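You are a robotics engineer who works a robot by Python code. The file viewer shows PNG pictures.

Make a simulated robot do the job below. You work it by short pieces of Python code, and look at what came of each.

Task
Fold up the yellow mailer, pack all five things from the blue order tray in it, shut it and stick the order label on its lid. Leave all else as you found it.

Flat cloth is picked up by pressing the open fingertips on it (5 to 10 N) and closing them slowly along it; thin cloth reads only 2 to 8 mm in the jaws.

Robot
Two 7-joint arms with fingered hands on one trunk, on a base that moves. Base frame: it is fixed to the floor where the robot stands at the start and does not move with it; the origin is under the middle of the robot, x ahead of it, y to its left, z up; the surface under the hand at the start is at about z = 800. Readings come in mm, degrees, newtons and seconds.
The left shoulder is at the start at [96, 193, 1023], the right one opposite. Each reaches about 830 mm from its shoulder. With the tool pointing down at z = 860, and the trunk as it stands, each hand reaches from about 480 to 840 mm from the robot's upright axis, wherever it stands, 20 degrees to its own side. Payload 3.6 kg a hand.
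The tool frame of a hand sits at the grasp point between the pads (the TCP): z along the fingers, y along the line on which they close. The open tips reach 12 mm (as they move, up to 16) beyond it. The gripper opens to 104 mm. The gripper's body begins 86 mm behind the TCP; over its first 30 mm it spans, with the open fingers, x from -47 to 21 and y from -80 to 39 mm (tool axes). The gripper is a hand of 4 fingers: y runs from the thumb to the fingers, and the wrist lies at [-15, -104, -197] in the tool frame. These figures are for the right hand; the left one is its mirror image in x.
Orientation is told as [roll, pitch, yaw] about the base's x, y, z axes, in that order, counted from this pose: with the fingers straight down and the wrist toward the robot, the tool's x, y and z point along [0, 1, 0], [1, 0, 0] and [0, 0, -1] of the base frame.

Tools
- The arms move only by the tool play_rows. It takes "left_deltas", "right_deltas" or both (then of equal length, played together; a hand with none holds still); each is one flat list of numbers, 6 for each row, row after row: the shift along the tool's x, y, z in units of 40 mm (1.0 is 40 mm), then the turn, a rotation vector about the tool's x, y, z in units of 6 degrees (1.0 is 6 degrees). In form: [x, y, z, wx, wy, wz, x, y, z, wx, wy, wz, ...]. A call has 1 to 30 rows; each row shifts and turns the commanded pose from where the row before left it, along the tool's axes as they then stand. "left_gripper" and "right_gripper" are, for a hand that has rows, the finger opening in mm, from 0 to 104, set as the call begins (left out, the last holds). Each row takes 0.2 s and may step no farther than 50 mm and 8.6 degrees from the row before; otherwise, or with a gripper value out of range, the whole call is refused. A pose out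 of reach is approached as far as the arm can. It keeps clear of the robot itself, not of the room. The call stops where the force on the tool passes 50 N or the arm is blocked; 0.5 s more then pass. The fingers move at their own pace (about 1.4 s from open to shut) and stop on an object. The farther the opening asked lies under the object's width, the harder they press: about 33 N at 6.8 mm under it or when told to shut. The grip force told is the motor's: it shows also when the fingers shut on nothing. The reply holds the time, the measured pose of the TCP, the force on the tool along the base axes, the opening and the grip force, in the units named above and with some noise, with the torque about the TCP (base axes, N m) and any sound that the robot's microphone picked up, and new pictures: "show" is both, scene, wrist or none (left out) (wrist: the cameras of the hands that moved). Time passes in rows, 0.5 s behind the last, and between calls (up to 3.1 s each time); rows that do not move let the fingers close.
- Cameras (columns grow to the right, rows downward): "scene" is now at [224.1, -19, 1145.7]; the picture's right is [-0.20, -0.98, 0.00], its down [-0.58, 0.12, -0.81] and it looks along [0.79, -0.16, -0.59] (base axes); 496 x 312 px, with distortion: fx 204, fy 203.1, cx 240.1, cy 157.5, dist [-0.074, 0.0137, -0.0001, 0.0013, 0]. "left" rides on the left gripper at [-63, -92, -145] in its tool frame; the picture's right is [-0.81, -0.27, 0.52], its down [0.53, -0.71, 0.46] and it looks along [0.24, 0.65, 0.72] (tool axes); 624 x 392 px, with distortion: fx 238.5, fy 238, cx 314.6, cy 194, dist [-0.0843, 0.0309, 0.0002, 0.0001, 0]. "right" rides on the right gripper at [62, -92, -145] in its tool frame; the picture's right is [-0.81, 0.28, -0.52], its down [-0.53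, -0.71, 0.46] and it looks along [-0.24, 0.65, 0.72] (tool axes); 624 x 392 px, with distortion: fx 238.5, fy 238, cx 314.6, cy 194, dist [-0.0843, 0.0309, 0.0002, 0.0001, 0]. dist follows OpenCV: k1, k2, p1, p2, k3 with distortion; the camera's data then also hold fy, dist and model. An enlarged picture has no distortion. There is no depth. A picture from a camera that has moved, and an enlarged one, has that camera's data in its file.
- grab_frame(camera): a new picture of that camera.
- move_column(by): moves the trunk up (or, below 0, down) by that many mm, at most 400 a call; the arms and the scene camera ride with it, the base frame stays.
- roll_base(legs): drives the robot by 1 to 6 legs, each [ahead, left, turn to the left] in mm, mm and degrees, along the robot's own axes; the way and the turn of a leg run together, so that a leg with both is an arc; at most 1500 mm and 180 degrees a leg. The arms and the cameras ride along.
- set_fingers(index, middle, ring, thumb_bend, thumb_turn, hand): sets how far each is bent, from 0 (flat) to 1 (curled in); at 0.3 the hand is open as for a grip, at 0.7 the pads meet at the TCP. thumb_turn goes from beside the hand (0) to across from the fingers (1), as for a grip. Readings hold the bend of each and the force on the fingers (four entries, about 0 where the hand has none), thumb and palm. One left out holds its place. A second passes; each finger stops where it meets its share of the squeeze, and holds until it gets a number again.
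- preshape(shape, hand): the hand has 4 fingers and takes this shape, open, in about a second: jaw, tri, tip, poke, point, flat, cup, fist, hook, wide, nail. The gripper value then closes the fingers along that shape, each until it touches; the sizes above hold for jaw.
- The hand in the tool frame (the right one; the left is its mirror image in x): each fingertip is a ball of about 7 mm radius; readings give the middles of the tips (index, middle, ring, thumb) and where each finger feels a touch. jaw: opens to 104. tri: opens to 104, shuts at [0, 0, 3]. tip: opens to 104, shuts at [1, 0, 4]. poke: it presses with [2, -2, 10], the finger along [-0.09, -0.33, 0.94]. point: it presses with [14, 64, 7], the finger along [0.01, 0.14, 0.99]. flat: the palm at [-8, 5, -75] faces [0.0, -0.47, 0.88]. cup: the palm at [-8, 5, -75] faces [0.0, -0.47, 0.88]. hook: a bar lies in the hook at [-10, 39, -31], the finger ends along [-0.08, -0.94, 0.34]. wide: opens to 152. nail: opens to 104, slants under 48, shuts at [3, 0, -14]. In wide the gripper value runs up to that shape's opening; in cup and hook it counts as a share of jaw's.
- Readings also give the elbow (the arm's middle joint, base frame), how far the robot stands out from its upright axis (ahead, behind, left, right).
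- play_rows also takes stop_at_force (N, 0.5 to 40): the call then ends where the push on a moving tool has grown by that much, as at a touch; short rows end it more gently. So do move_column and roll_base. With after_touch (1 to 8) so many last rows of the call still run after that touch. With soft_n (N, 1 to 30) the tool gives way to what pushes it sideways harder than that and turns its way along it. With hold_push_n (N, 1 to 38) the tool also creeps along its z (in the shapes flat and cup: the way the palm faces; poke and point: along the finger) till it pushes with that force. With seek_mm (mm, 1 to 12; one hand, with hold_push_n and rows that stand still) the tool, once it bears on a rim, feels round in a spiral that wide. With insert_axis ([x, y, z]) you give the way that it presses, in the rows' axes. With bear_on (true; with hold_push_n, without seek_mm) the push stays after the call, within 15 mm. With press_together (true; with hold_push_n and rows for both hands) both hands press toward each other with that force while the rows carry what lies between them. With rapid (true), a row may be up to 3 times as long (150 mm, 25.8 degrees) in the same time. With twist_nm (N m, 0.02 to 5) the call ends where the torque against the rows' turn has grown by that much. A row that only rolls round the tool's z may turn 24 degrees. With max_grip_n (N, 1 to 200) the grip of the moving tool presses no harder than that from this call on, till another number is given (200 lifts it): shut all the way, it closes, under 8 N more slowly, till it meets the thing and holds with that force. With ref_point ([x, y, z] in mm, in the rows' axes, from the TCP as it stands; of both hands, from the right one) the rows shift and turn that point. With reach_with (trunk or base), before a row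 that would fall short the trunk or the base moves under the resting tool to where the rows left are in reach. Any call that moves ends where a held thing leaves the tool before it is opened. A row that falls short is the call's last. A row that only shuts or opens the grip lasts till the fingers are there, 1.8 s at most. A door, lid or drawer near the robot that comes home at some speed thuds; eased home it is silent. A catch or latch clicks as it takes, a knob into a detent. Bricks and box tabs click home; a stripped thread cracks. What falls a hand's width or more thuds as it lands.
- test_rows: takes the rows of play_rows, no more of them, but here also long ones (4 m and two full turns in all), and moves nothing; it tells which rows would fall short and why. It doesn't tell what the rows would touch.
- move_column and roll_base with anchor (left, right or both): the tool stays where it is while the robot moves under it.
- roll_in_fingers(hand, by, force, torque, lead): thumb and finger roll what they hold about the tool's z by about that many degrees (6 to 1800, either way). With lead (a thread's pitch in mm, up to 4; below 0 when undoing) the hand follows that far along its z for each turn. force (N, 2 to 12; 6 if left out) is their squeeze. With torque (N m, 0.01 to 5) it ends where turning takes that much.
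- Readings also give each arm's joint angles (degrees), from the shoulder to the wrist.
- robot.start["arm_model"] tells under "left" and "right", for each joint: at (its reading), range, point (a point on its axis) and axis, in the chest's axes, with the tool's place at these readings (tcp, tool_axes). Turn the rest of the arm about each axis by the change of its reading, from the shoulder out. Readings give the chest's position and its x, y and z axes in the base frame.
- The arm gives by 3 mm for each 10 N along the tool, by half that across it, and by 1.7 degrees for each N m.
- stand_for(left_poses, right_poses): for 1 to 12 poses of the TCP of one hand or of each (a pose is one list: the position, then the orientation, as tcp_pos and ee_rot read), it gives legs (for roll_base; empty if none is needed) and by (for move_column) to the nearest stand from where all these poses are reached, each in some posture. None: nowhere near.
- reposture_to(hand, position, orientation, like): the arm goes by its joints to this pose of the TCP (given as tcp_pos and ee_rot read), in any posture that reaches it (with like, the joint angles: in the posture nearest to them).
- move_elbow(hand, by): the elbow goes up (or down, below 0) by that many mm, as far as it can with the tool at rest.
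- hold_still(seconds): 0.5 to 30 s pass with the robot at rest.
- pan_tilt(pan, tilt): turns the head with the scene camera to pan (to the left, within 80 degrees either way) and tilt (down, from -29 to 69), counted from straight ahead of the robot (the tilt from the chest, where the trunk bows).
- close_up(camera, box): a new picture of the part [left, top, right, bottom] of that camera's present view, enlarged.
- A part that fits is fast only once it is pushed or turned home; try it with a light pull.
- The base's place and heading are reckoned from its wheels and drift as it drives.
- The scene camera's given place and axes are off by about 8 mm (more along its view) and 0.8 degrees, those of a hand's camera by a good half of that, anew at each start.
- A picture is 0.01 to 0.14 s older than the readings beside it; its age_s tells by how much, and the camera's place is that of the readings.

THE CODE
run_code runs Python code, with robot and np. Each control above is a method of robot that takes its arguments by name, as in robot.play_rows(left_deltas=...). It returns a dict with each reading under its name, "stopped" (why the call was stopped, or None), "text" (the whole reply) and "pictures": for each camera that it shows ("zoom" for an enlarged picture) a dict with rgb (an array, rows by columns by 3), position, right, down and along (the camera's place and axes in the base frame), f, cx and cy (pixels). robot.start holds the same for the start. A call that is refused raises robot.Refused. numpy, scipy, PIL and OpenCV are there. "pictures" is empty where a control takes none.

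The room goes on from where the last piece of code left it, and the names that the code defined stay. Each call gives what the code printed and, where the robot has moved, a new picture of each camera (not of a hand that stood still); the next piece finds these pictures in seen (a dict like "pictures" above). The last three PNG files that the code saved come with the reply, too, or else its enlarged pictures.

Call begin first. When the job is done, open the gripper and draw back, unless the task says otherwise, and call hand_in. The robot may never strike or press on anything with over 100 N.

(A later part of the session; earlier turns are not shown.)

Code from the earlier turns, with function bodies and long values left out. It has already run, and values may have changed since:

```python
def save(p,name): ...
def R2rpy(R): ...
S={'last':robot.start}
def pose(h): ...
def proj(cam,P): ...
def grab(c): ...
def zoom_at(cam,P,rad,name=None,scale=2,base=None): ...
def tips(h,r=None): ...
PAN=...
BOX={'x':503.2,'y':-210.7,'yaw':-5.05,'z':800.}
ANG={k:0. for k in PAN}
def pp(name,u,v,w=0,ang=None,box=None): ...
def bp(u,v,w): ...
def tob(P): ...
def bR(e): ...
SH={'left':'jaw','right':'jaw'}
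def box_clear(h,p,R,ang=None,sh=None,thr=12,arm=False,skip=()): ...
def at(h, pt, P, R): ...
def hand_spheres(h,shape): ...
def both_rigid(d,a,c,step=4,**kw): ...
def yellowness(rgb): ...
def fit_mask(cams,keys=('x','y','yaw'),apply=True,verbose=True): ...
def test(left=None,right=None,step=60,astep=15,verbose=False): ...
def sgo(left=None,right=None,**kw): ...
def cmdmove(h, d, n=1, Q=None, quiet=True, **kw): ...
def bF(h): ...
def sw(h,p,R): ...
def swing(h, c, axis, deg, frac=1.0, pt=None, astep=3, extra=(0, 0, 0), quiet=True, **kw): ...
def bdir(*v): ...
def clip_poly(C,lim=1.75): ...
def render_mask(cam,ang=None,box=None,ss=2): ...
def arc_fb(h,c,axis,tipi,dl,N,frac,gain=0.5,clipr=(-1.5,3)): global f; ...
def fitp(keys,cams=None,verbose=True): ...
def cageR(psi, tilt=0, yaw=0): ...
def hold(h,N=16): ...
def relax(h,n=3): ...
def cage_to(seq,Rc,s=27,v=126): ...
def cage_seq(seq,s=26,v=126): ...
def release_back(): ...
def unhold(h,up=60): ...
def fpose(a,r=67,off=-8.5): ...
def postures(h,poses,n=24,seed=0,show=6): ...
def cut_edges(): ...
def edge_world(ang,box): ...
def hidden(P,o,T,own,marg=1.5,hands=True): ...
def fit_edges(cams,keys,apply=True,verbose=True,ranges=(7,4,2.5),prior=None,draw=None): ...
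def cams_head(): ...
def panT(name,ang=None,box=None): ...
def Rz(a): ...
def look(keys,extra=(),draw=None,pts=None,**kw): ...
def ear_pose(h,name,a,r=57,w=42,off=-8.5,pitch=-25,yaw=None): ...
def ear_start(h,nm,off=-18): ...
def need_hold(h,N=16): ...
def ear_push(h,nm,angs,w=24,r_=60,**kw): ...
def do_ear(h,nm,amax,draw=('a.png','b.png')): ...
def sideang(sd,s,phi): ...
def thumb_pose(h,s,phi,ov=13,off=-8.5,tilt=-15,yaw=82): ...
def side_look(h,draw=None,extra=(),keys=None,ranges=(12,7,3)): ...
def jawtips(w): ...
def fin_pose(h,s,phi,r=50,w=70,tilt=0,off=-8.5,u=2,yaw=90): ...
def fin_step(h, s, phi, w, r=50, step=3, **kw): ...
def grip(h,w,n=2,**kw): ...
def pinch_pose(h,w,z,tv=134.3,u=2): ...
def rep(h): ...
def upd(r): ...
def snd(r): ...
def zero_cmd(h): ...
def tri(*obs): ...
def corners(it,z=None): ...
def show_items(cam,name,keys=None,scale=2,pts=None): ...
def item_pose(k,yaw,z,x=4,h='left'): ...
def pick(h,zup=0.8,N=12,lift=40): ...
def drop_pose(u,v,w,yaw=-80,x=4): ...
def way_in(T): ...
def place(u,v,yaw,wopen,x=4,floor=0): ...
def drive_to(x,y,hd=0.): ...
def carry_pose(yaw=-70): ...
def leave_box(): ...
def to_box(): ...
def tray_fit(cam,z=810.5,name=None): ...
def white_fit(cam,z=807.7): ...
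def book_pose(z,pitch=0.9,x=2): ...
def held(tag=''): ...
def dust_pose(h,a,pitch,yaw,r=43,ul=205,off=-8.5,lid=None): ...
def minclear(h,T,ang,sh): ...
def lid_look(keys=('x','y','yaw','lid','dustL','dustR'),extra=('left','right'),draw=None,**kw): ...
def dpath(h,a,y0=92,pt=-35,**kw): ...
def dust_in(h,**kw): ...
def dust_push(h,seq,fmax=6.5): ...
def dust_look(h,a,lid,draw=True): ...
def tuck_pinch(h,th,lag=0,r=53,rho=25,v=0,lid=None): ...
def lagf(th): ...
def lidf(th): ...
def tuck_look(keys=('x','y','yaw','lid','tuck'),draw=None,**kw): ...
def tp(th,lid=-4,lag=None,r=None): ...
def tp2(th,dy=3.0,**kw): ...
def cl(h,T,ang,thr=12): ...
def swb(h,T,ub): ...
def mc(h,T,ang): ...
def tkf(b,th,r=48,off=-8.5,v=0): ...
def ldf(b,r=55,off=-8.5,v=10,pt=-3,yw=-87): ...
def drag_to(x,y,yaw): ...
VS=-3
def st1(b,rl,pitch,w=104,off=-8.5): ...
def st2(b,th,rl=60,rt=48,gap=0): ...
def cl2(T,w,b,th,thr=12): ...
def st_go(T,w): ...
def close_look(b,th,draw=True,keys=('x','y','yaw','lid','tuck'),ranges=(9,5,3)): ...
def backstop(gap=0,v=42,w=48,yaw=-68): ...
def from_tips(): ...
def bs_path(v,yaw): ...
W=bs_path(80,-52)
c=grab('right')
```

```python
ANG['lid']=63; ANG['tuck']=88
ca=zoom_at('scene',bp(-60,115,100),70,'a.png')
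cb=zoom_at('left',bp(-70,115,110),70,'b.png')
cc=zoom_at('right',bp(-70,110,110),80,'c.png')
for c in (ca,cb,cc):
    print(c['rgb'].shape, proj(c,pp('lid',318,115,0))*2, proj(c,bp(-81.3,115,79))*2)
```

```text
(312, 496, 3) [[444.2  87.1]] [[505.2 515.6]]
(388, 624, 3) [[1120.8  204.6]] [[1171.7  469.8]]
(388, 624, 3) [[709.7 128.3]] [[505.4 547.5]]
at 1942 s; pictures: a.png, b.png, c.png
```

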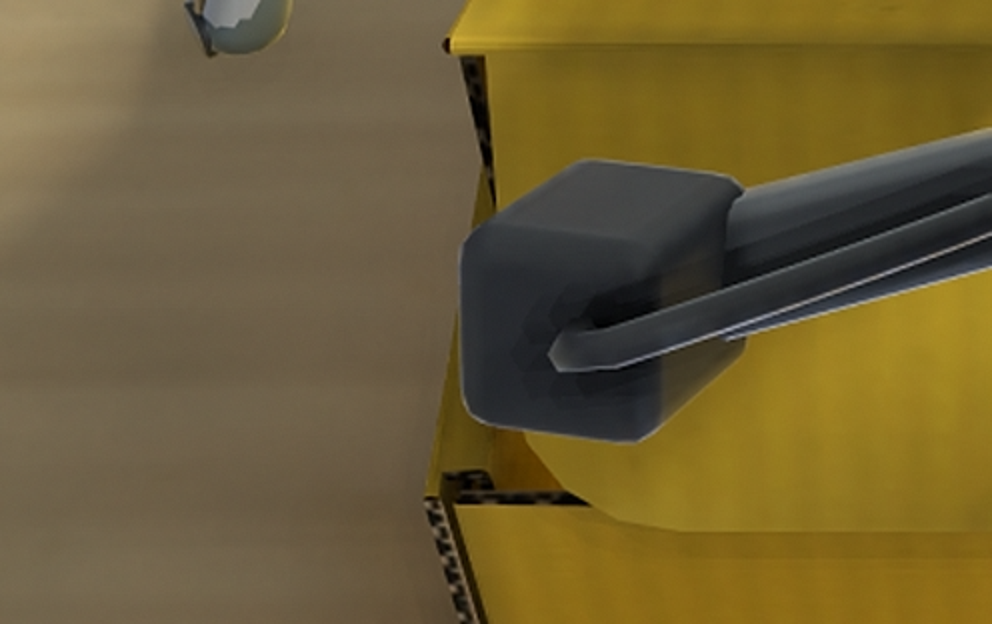

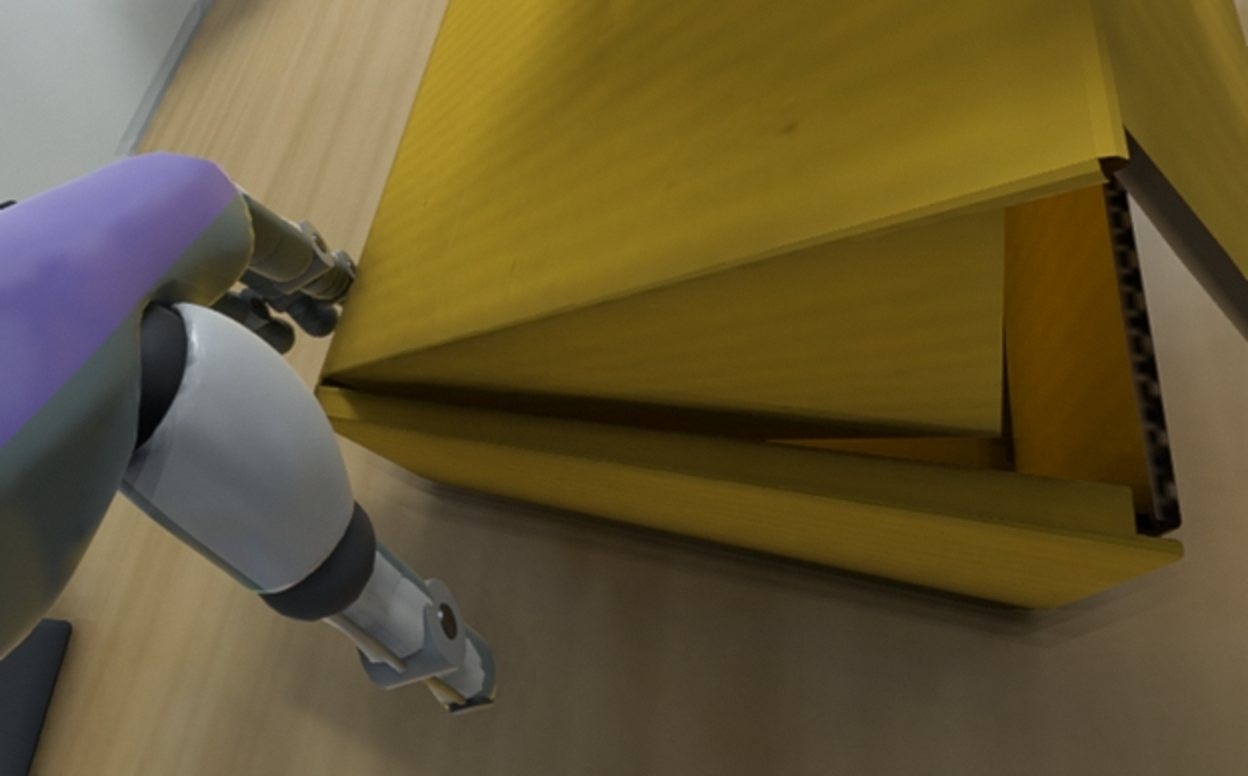

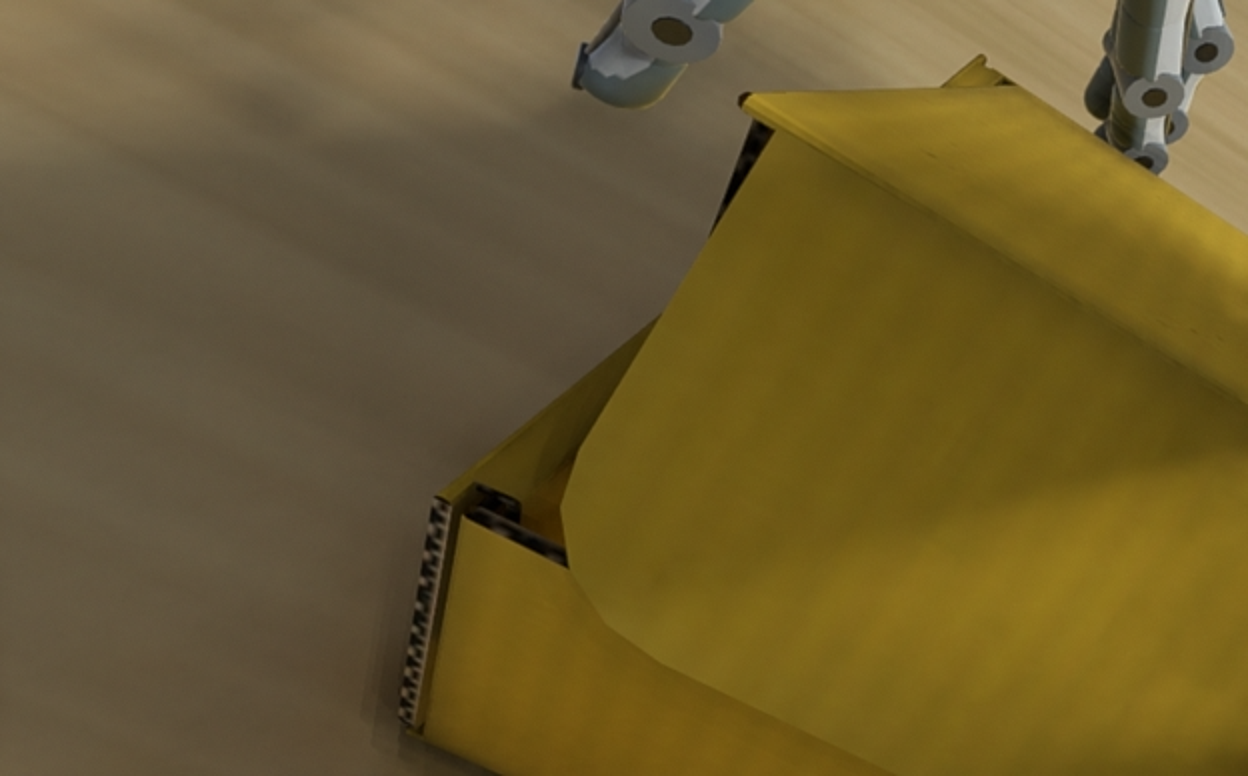

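```python
P,e=tri((ca,(447,45)),(cb,(1114,166)),(cc,(744,100))); print('lidcorner',tob(P),e)
q=tob(P); print('beta',90-np.degrees(np.arctan2(q[2]-77.5,81.3-q[0])), np.hypot(q[2]-77.5,81.3-q[0]))
P,e=tri((ca,(432,497)),(cb,(1182,548)),(cc,(441,497))); print('side top front',tob(P),e)
P,e=tri((ca,(455,504)),(cb,(1180,524)),(cc,(466,515))); print('front wall top corner',tob(P),e)
P,e=tri((cb,(318,386)),(cc,(981,56))); print('side top back',tob(P),e)
# tuck tip line
for b in (58,60,62):
  for th in (86,89,92,95):
    A={'lid':b,'tuck':th}
    print(b,th,proj(ca,pp('tuck',390,70,-1.5,A))[0]*2,tob(pp('tuck',390,70,0,A)))
print(PAN['tuck'],PAN['lid'],PAN['dustL'])
```

```text
lidcorner [-58.3 114.  154.8] 0.8756246835492753
beta 61.023922851625635 159.60612887451308
side top front [-79.8 125.8  81.2] 0.8474181564519434
front wall top corner [-80.3 122.3  80.2] 0.8485675960926514
side top back [ 72.2 120.   90.7] 0.6387967685259812
58 86 [796.4 497.5] [-94.6  70.  103.7]
58 89 [799.2 487.5] [-91.5  70.  101.6]
58 92 [801.9 476.3] [-88.2  70.   99.7]
58 95 [804.5 464. ] [-84.9  70.   97.9]
60 86 [799.9 527.7] [-95.4  70.   97.6]
60 89 [802.6 516.7] [-92.2  70.   95.6]
60 92 [805.2 504.5] [-88.9  70.   93.8]
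60 95 [807.7 491.3] [-85.5  70.   92.1]
62 86 [803.6 556.1] [-96.   70.   91.4]
62 89 [806.2 544.1] [-92.7  70.   89.5]
62 92 [808.7 531.1] [-89.3  70.   87.8]
62 95 [811.1 517. ] [-85.9  70.   86.3]
('lid', ('u', 318), [(318, -110), (318, 110), (372, 110), (385, 105), (390, 92), (390, -92), (385, -105), (372, -110)]) ('back', ('u', 159.5), [(159.5, -115), (159.5, 115), (318, 115), (318, -115)]) ('lid', ('v', 115), [(162, 115), (312, 115), (287, 183.5), (229, 183.5), (200, 168), (176, 149), (165, 131)])
at 1942 s; pictures: none, as the robot has not moved
```

```python
BOX['x']=515.0
for b,th in ((60,93),(59,97)):
    T_,w,pt=st2(b,th,49,44); print(b,th,'w',w,'pitch',pt,T_[0]-pose('right')[0], cl2(T_,w,b,th,6))
    st_go(T_,w); from_tips(); print('  L',S['last']['left_finger forces'][:5],bF('left'))
ca=zoom_at('scene',bp(-20,0,100),190,'a.png')
cb=zoom_at('left',bp(-70,80,110),110,'b.png')
cc=zoom_at('right',bp(-70,50,110),120,'c.png')
```

```text
60 93 w 60.98535425495034 pitch -14.720971978139282 [-0.3 -0.7  0.1] [('lid', 'indextip', 0), ('lid', 'middletip', 0), ('lid', 'ringtip', 4), ('tuck', 'thumbtip', 1)]
w 61.0 62.5 [-1.3 -0.6  1.3] [0.1, 0.0, 0.0, 0.0, 1.8] [-11.5 138.2 -85.8 120. ]
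by tips: lid 61.3 tuck 90.6 rl 48 rt 43 tip [-90.7  90.7]
  L [1.9, 0.0, 0.0, 0.0, 0.0] [1.7 0.8 0.4]
59 97 w 58.954174478981855 pitch -15.57865923867154 [ 2.6 -0.5  2.3] [('lid', 'indextip', 0), ('lid', 'middletip', 0), ('lid', 'ringtip', 4), ('tuck', 'thumbtip', 0)]
NOTE ['stopped in row 2 (right hand): the held thing left the tool; the commanded pose is now the measured one']
w 59.0 61.9 [-1.2 -0.4  1.4] [0.0, 0.0, 0.0, 0.0, 2.1] [ -7.3 140.7 -80.5 121.2]
by tips: lid 59.1 tuck 98.0 rl 50 rt 45 tip [-81.8  93.3]
  L [2.9, 0.1, 0.1, 0.0, 0.0] [2.7 0.1 1.2]
at 1951 s; pictures: scene, right, a.png, b.png, c.png
```

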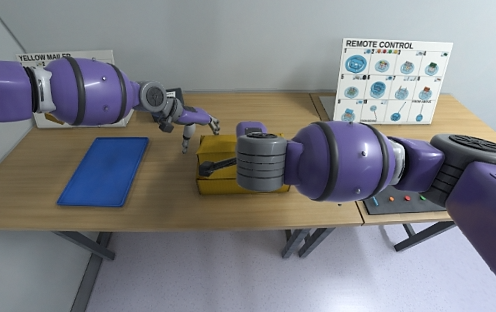

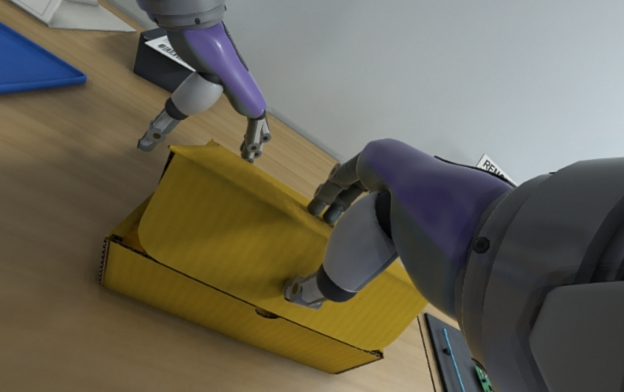

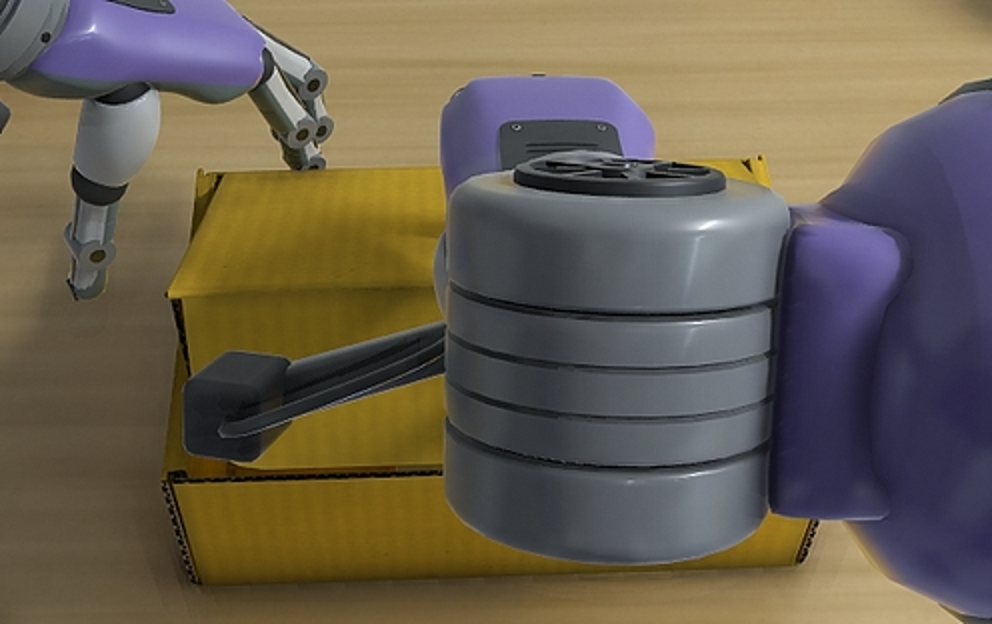

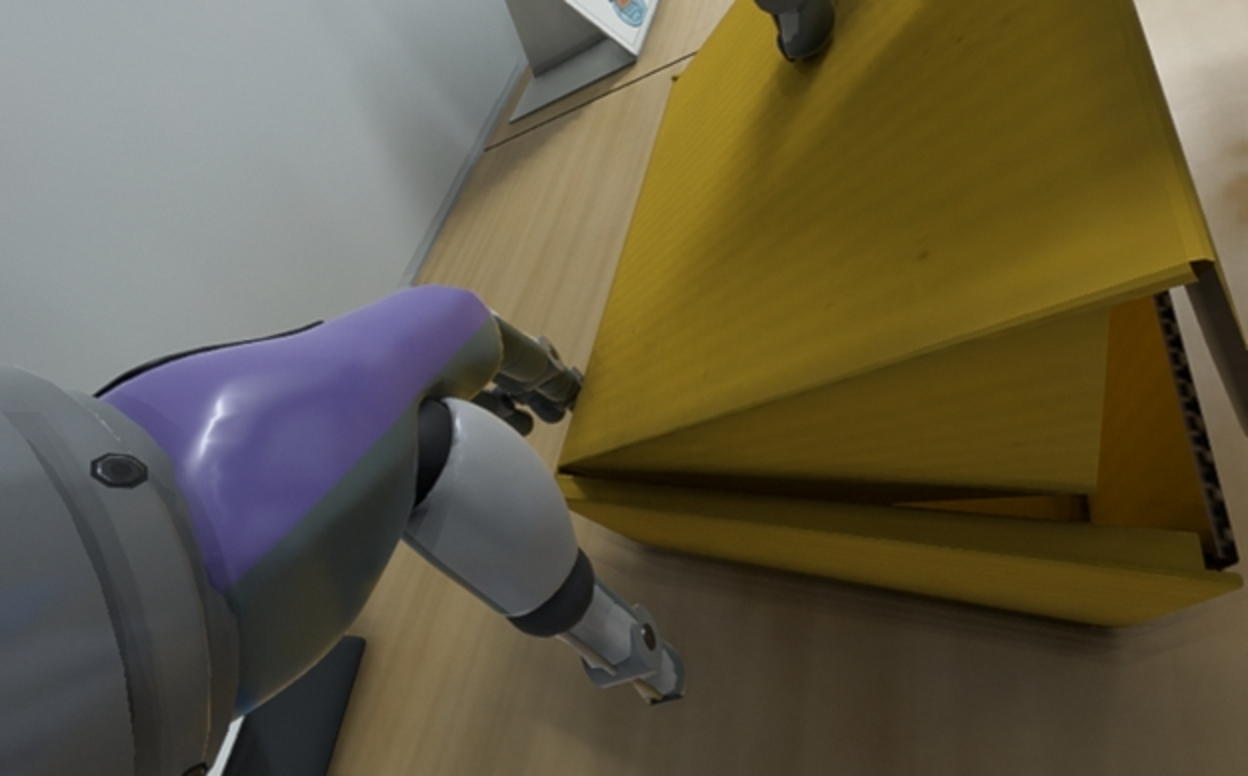

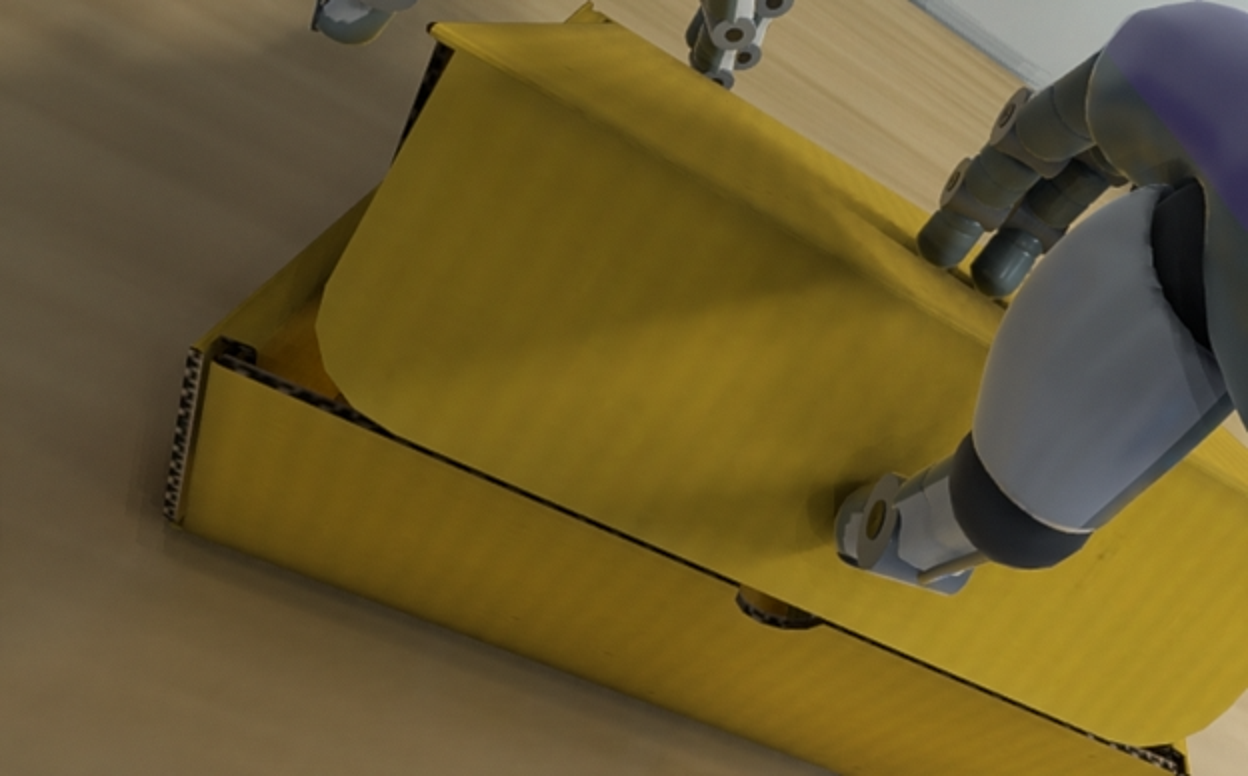

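```python
print(tob(tips('left')))
ANG['lid']=60; ANG['tuck']=97
look(('x','y','yaw'),(('left',bp(-40,80,60),130),'right'),pts=((bp(0,0,80),190),),draw=['d.png','e.png','f.png'],ranges=(9,5,3))
P,e=tri((ca,(168,292)),(cb,(1201,268)),(cc,(431,27))); print('lidcorner',tob(P),e)
q=tob(P); print('beta',90-np.degrees(np.arctan2(q[2]-77.5,81.3-q[0])), np.hypot(q[2]-77.5,81.3-q[0]))
P,e=tri((ca,(165,477)),(cb,(1240,580)),(cc,(194,348))); print('side top front',tob(P),e)
from_tips()
```

```text
[[ 88.4  85.4  63.1]
 [107.5  88.2  63.9]
 [122.2  97.6  66. ]
 [ 27.5 174.7  66.1]]
x 512.8(0.3)  y -169.5(0.3)  yaw 3.6(0.1) | n 103 inl 0.74
lidcorner [-55.9 113.9 157.4] 2.1456783106659514
beta 59.79210412865321 158.76239228126332
side top front [-79.2 125.5  81.1] 1.8747673594981433
by tips: lid 59.4 tuck 103.4 rl 51 rt 41 tip [-75.4  90.2]
at 1954 s; pictures: d.png, e.png, f.png
```

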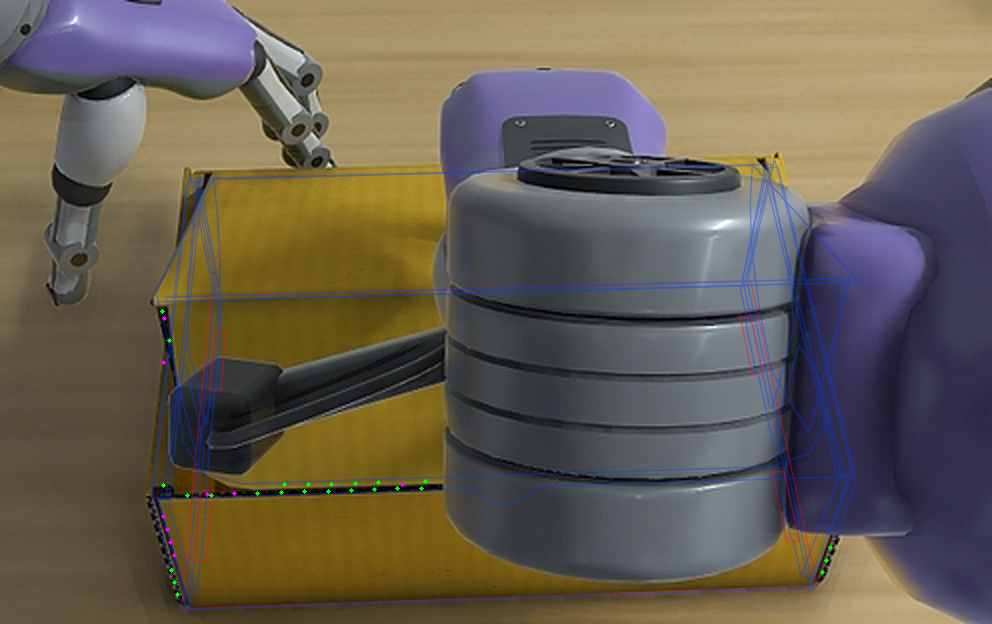

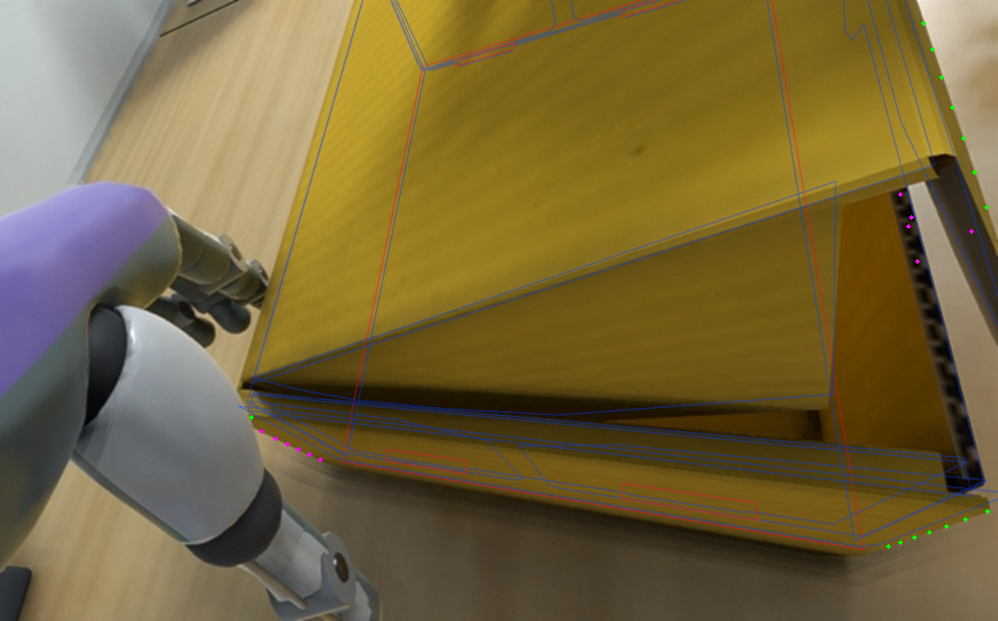

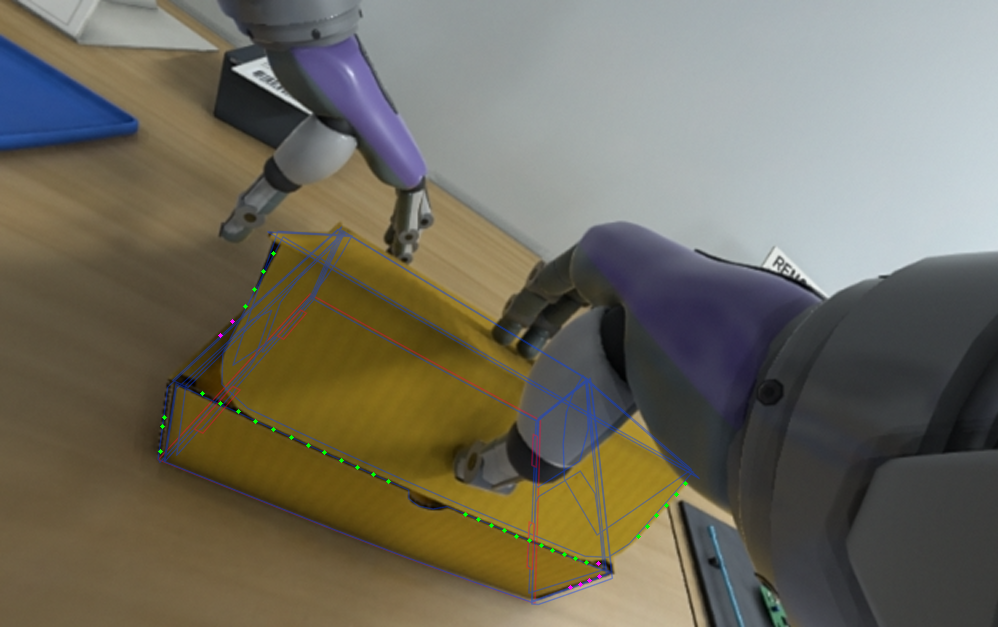

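```python
for i in range(3):
    r=upd(robot.hold_still(seconds=0.5))
    print(tob(tips('left')).round(1).tolist(), S['last']['left_finger forces'],S['last']['left_grip_width'],pose('left')[0], bF('left'),bF('right'))
    from_tips()
print(r['text'])
```

```text
[[98.3, 73.6, 64.7], [111.4, 84.0, 63.8], [126.4, 93.0, 65.9], [33.4, 174.2, 65.9]] [0.0, 0.0, 0.1, 0.0, 0.0, 0.0] 96.2 [573.  -40.2 867.4] [ 0.3 -0.6 -0.1] [-0.7 -0.2  0.9]
by tips: lid 59.5 tuck 99.9 rl 50 rt 42 tip [-79.7  91.3]
[[98.3, 73.6, 64.7], [111.4, 84.0, 63.8], [126.4, 93.0, 65.9], [33.4, 174.2, 65.9]] [0.1, 0.0, 0.0, 0.0, 0.1, 0.0] 96.2 [573.  -40.2 867.4] [-0.1  0.3 -0.6] [-0.7 -0.3  1. ]
by tips: lid 59.5 tuck 99.9 rl 50 rt 42 tip [-79.7  91.3]
[[98.3, 73.6, 64.7], [111.4, 84.0, 63.8], [126.4, 93.0, 65.9], [33.4, 174.2, 65.9]] [0.0, 0.1, 0.1, 0.0, 0.1, 0.0] 96.2 [573.  -40.2 867.4] [ 0.1 -0.   0. ] [-1.3 -0.4  1. ]
by tips: lid 59.5 tuck 99.9 rl 50 rt 42 tip [-79.7  91.3]
clock: 1960.1
left_tcp_pos: [573.0, -40.2, 867.4]
left_ee_rot: [-0.2, 0.2, -50.6]
left_force: [0.0, 0.6, 0.2]
left_mean force: [0.23, 0.37, -0.12]
left_torque: [-0.03, -0.01, -0.02]
left_grip_width: 96.2
left_grasp_force: 0.0
left_shape: jaw
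left_bend: [0.3, 0.3, 0.3, 0.34, 0.97]
left_finger forces: [0.0, 0.1, 0.1, 0.0, 0.1, 0.0]
left_fingertips: [[-5.8, 59.4, 3.0], [10.9, 58.6, 3.9], [28.3, 60.1, 1.7], [0.3, -60.1, 2.2]]
left_joint angles: [-62.9, 146.5, 55.9, 76.8, 119.5, -24.0, -26.9]
left_elbow: [306.4, 181.5, 1208.0]
right_tcp_pos: [471.5, -170.8, 934.2]
right_ee_rot: [0.1, -15.5, 1.7]
right_force: [-1.6, -1.6, 1.2]
right_mean force: [-0.71, 0.08, 1.3]
right_torque: [-0.02, 0.03, 0.03]
right_grip_width: 57.7
right_grasp_force: 0.1
right_shape: jaw
right_bend: [0.49, 0.49, 0.52, 0.47, 1.0]
right_finger forces: [0.8, 0.3, 0.0, 0.0, 1.8, 0.0]
right_fingertips: [[6.5, 33.5, 4.2], [-11.0, 33.5, 3.3], [-27.1, 31.8, 0.2], [-1.4, -39.4, 2.6]]
right_touch: [[5.6, 29.1, 8.8], [-11.9, 29.1, 8.7], -, [0.0, -33.7, 7.0]]
right_joint angles: [89.8, 28.8, -87.9, 122.1, 14.2, -93.2, 88.8]
right_elbow: [310.1, -480.2, 1095.0]
trunk travel left (down, up): [-441.0, 95.0]
robot x, y, heading: [-19.6, -170.8, 1.2]
stands out: [668.0, 260.0, 423.0, 375.0]
chest position: [22.0, -169.2, 1217.7]
chest axes: [[0.9116, 0.0202, -0.4105], [-0.0221, 0.9998, 0.0], [0.4104, 0.009, 0.9119]]
head pan, tilt: [0.1, 50.0]
at 1962 s; pictures: scene
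```

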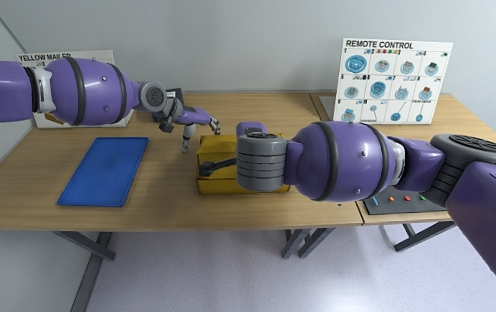

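```python
ANG['lid']=59.5; ANG['tuck']=100
look(('x','y','yaw'),(('left',bp(-40,80,60),130),'right'),pts=((bp(0,0,80),190),),ranges=(5,3))
print(tob(tips('left'))[0]); b,th,rl,rt=from_tips()
gap=tob(tips('left'))[0][0]-7-83.5; print('gap',gap)
p,R=pose('left'); sgo(left=(p-Rz(BOX['yaw'])@np.array([gap-2,0,0]),R),step=3,quiet=True)
print(tob(tips('left'))[0],S['last']['left_finger forces'])
T_,w,pt=st2(58.5,105,50,43); print('w',w,'pitch',pt,T_[0]-pose('right')[0],SH)
r=sgo(right=T_,step=3,astep=2,quiet=True,right_gripper=float(w)); SH['right']=float(w)
r=upd(robot.hold_still(seconds=0.5))
from_tips(); print(S['last']['right_grip_width'],S['last']['right_finger forces'],bF('right'),'  L',tob(tips('left'))[0],S['last']['left_finger forces'][:5],bF('left'))
ca=zoom_at('scene',bp(-20,0,100),190,'a.png')
cb=zoom_at('left',bp(-70,80,110),110,'b.png')
cc=zoom_at('right',bp(-70,50,110),120,'c.png')
```

```text
x 513.9(0.3)  y -168.7(0.3)  yaw 3.6(0.1) | n 92 inl 0.75
[97.1 73.  64.7]
by tips: lid 59.8 tuck 98.3 rl 49 rt 42 tip [-81.6  91.1]
gap 6.557945877370798
[94.8 72.6 66.2] [1.2, 0.0, 0.0, 0.0, 0.0, 0.0]
w 54.739812163741405 pitch -17.449608696797032 [ 1.3 -0.4  0.7] {'left': 104.0, 'right': 58.954174478981855}
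by tips: lid 59.8 tuck 104.1 rl 48 rt 40 tip [-74.7  88.8]
52.7 [0.9, 0.7, 0.1, 0.0, 2.3, 0.0] [-1.5 -0.3  1.5]   L [94.1 73.4 65. ] [2.6, 0.0, 0.1, 0.0, 0.0] [2.1 0.8 0.7]
at 1972 s; pictures: scene, right, left, a.png, b.png, c.png
```

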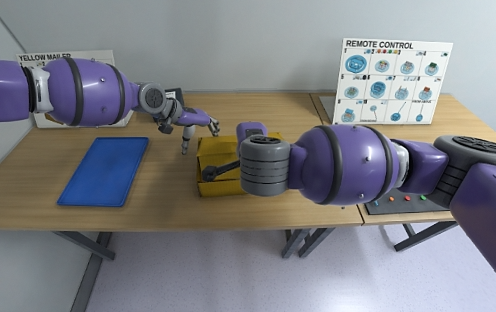

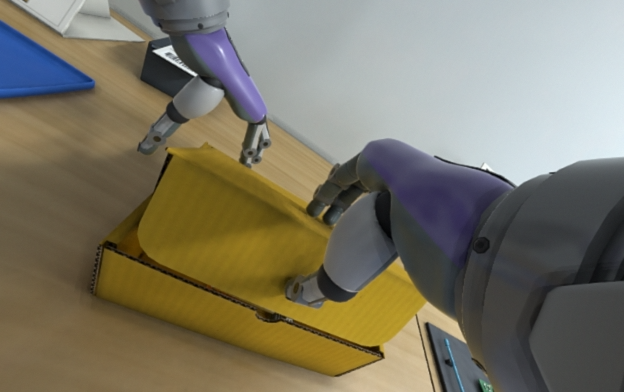

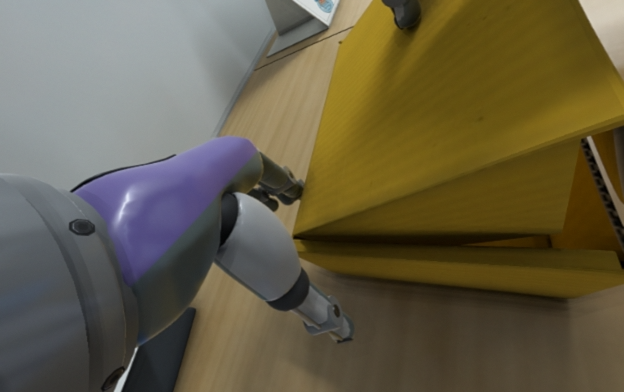

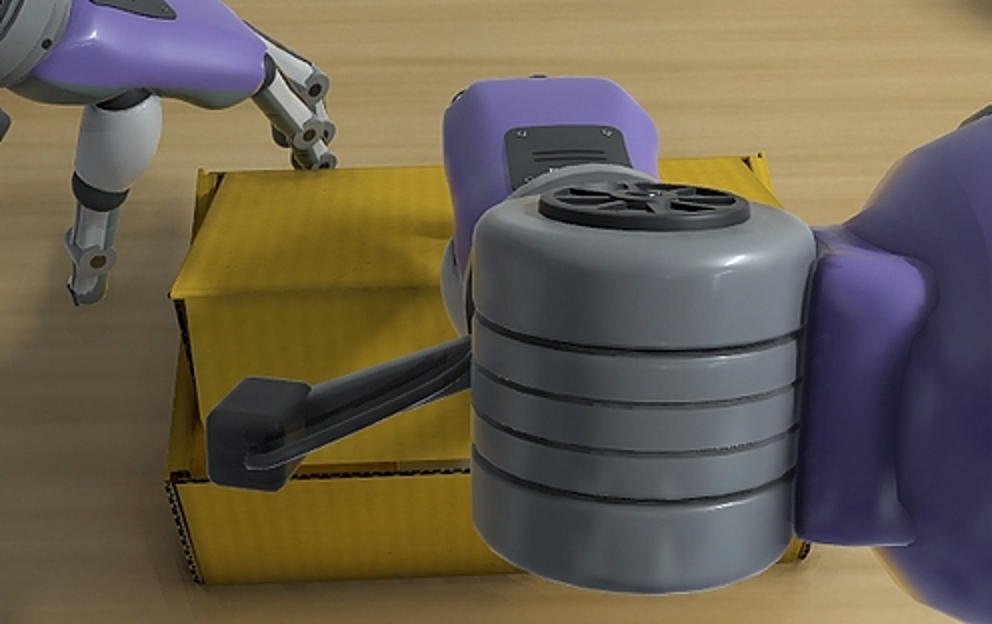

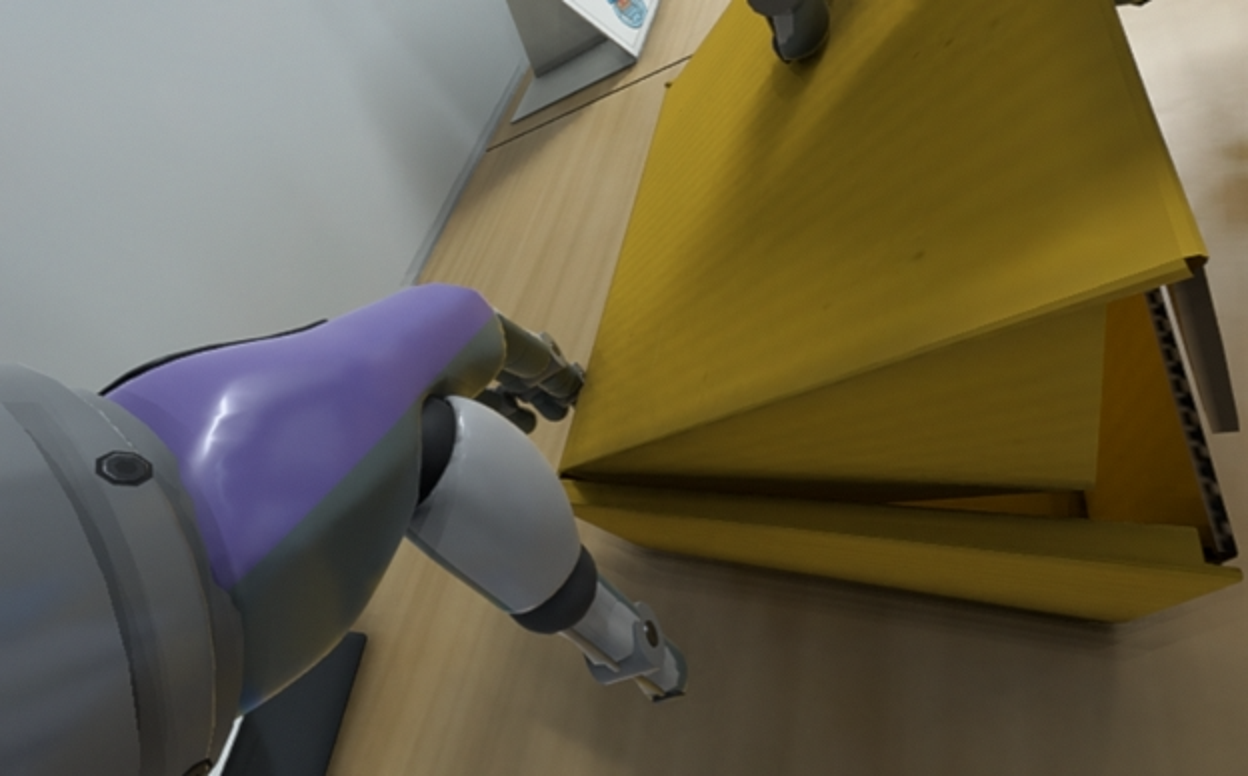

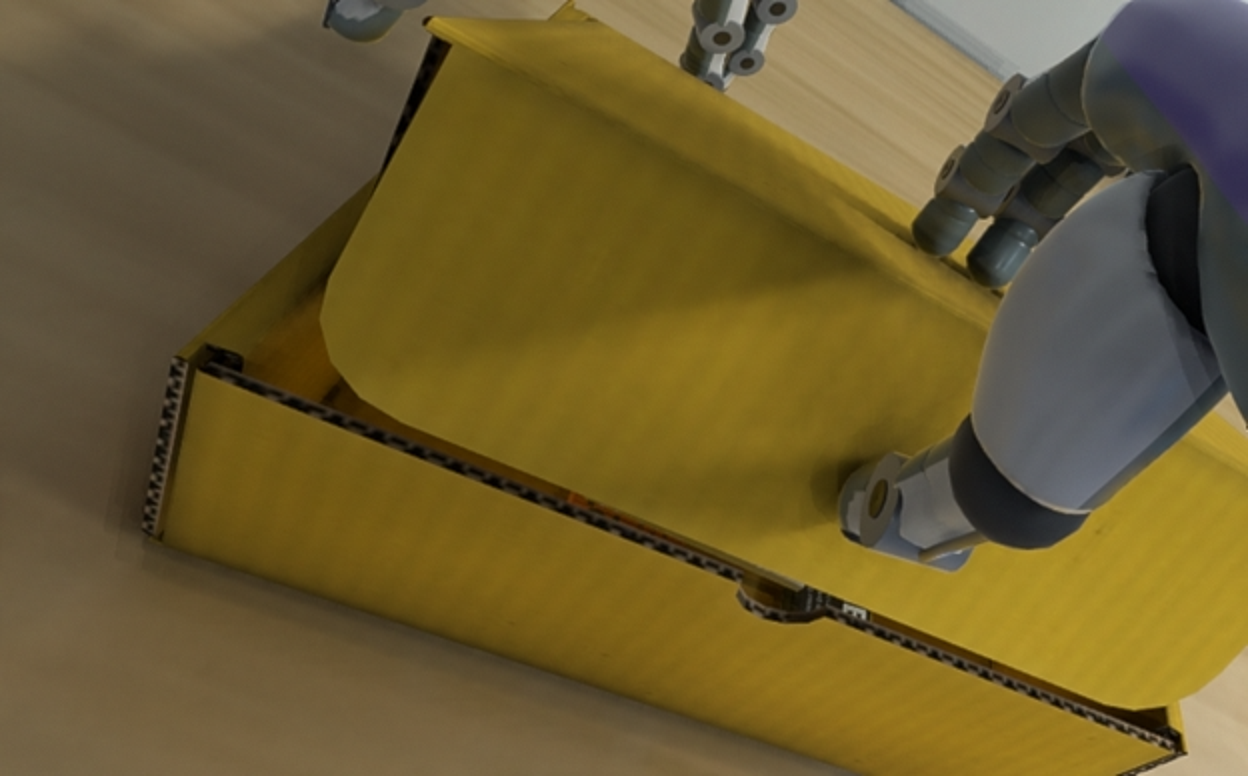

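```python
ANG['lid']=59.8; ANG['tuck']=104
look(('x','y','yaw'),(('left',bp(-40,80,60),130),'right'),pts=((bp(0,0,80),190),),ranges=(5,3))
P,e=tri((cb,(1238,431)),(cc,(322,318))); print('tuck vertex',tob(P),e, 'model',tob(pp('tuck',372,110,-1.5)))
P,e=tri((ca,(170,294)),(cb,(1196,264)),(cc,(429,23))); print('lidcorner',tob(P),e,'model',tob(pp('lid',318,115,0)))
P,e=tri((cb,(1236,556)),(cc,(198,369))); print('front wall outer top',tob(P),e)
for th in (100,104,108):
    A={'lid':59.8,'tuck':th}
    print(th,proj(ca,pp('tuck',390,40,-1.5,A))[0]*2,tob(pp('tuck',390,40,-1.5,A)))
print(proj(ca,bp(-81.3,40,79))*2)
from_tips()
for b in (60,62,64,66,68,70,72):
    A={'lid':b,'tuck':105}; print(b,tob(pp('tuck',390,40,-1.5,A)))
```

```text
x 514.5(0.3)  y -166.0(0.3)  yaw 7.2(0.1) | n 87 inl 0.72
tuck vertex [-76.1 107.  100.8] 0.05164079668715716 model [-71.2 110.  106.6]
lidcorner [-54.3 113.9 158.1] 2.6437159682799765 model [-56.2 115.  157.4]
front wall outer top [-79.6 122.1  76.7] 0.19748897875523935
100 [401.9 460.9] [-81.   40.   90.9]
104 [401.2 452.6] [-76.3  40.   89.3]
108 [400.3 443.8] [-71.4  40.   88. ]
[[403.1 479.5]]
by tips: lid 60.0 tuck 102.3 rl 46 rt 40 tip [-77.   88.8]
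60 [-75.1  40.   88.4]
62 [-75.3  40.   82.9]
64 [-75.4  40.   77.5]
66 [-75.3  40.   72. ]
68 [-74.9  40.   66.5]
70 [-74.4  40.   61.1]
72 [-73.7  40.   55.7]
at 1972 s; pictures: 2660_zoom.png, 2662_zoom.png
```

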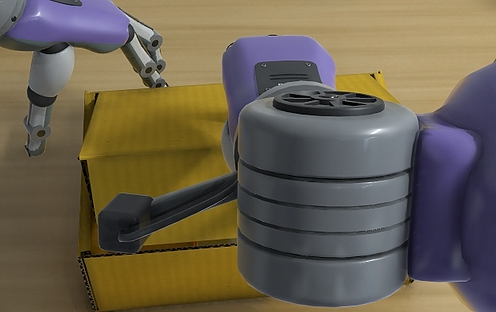

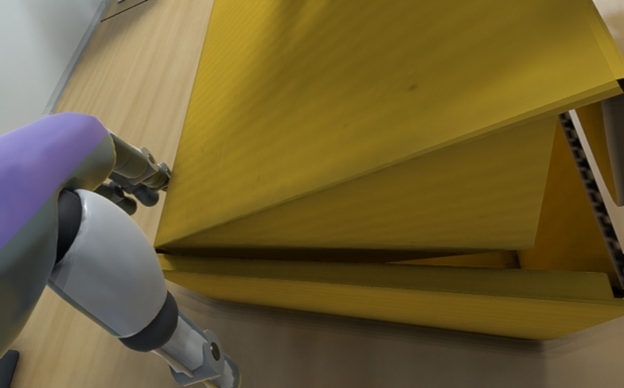

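```python
r=upd(robot.hold_still(seconds=0.5))
print(tob(tips('left')).round(1).tolist(), S['last']['left_finger forces'],S['last']['left_bend'],S['last']['right_finger forces'], bF('left'),bF('right'))
look(('x','y','yaw'),(('left',bp(-40,80,60),130),'right'),pts=((bp(0,0,80),190),),ranges=(7,5,3))
from_tips()
ca=zoom_at('scene',bp(-20,0,100),190,'a.png')
cb=zoom_at('left',bp(-85,80,110),110,'b.png')
cc=zoom_at('right',bp(-70,50,110),120,'c.png')
```

```text
[[98.2, 63.7, 64.7], [111.9, 73.0, 63.5], [127.5, 81.0, 65.7], [39.6, 167.9, 67.1]] [0.0, 0.0, 0.0, 0.0, 0.1, 0.0] [0.3, 0.3, 0.3, 0.34, 0.97] [0.5, 0.1, 0.2, 0.0, 2.2, 0.0] [-0.   0.1  0.2] [-1.  -0.6  1.5]
x 515.0(0.3)  y -165.8(0.3)  yaw 7.2(0.1) | n 90 inl 0.77
by tips: lid 60.1 tuck 99.8 rl 47 rt 42 tip [-80.   89.5]
at 1979 s; pictures: scene, a.png, b.png, c.png
```

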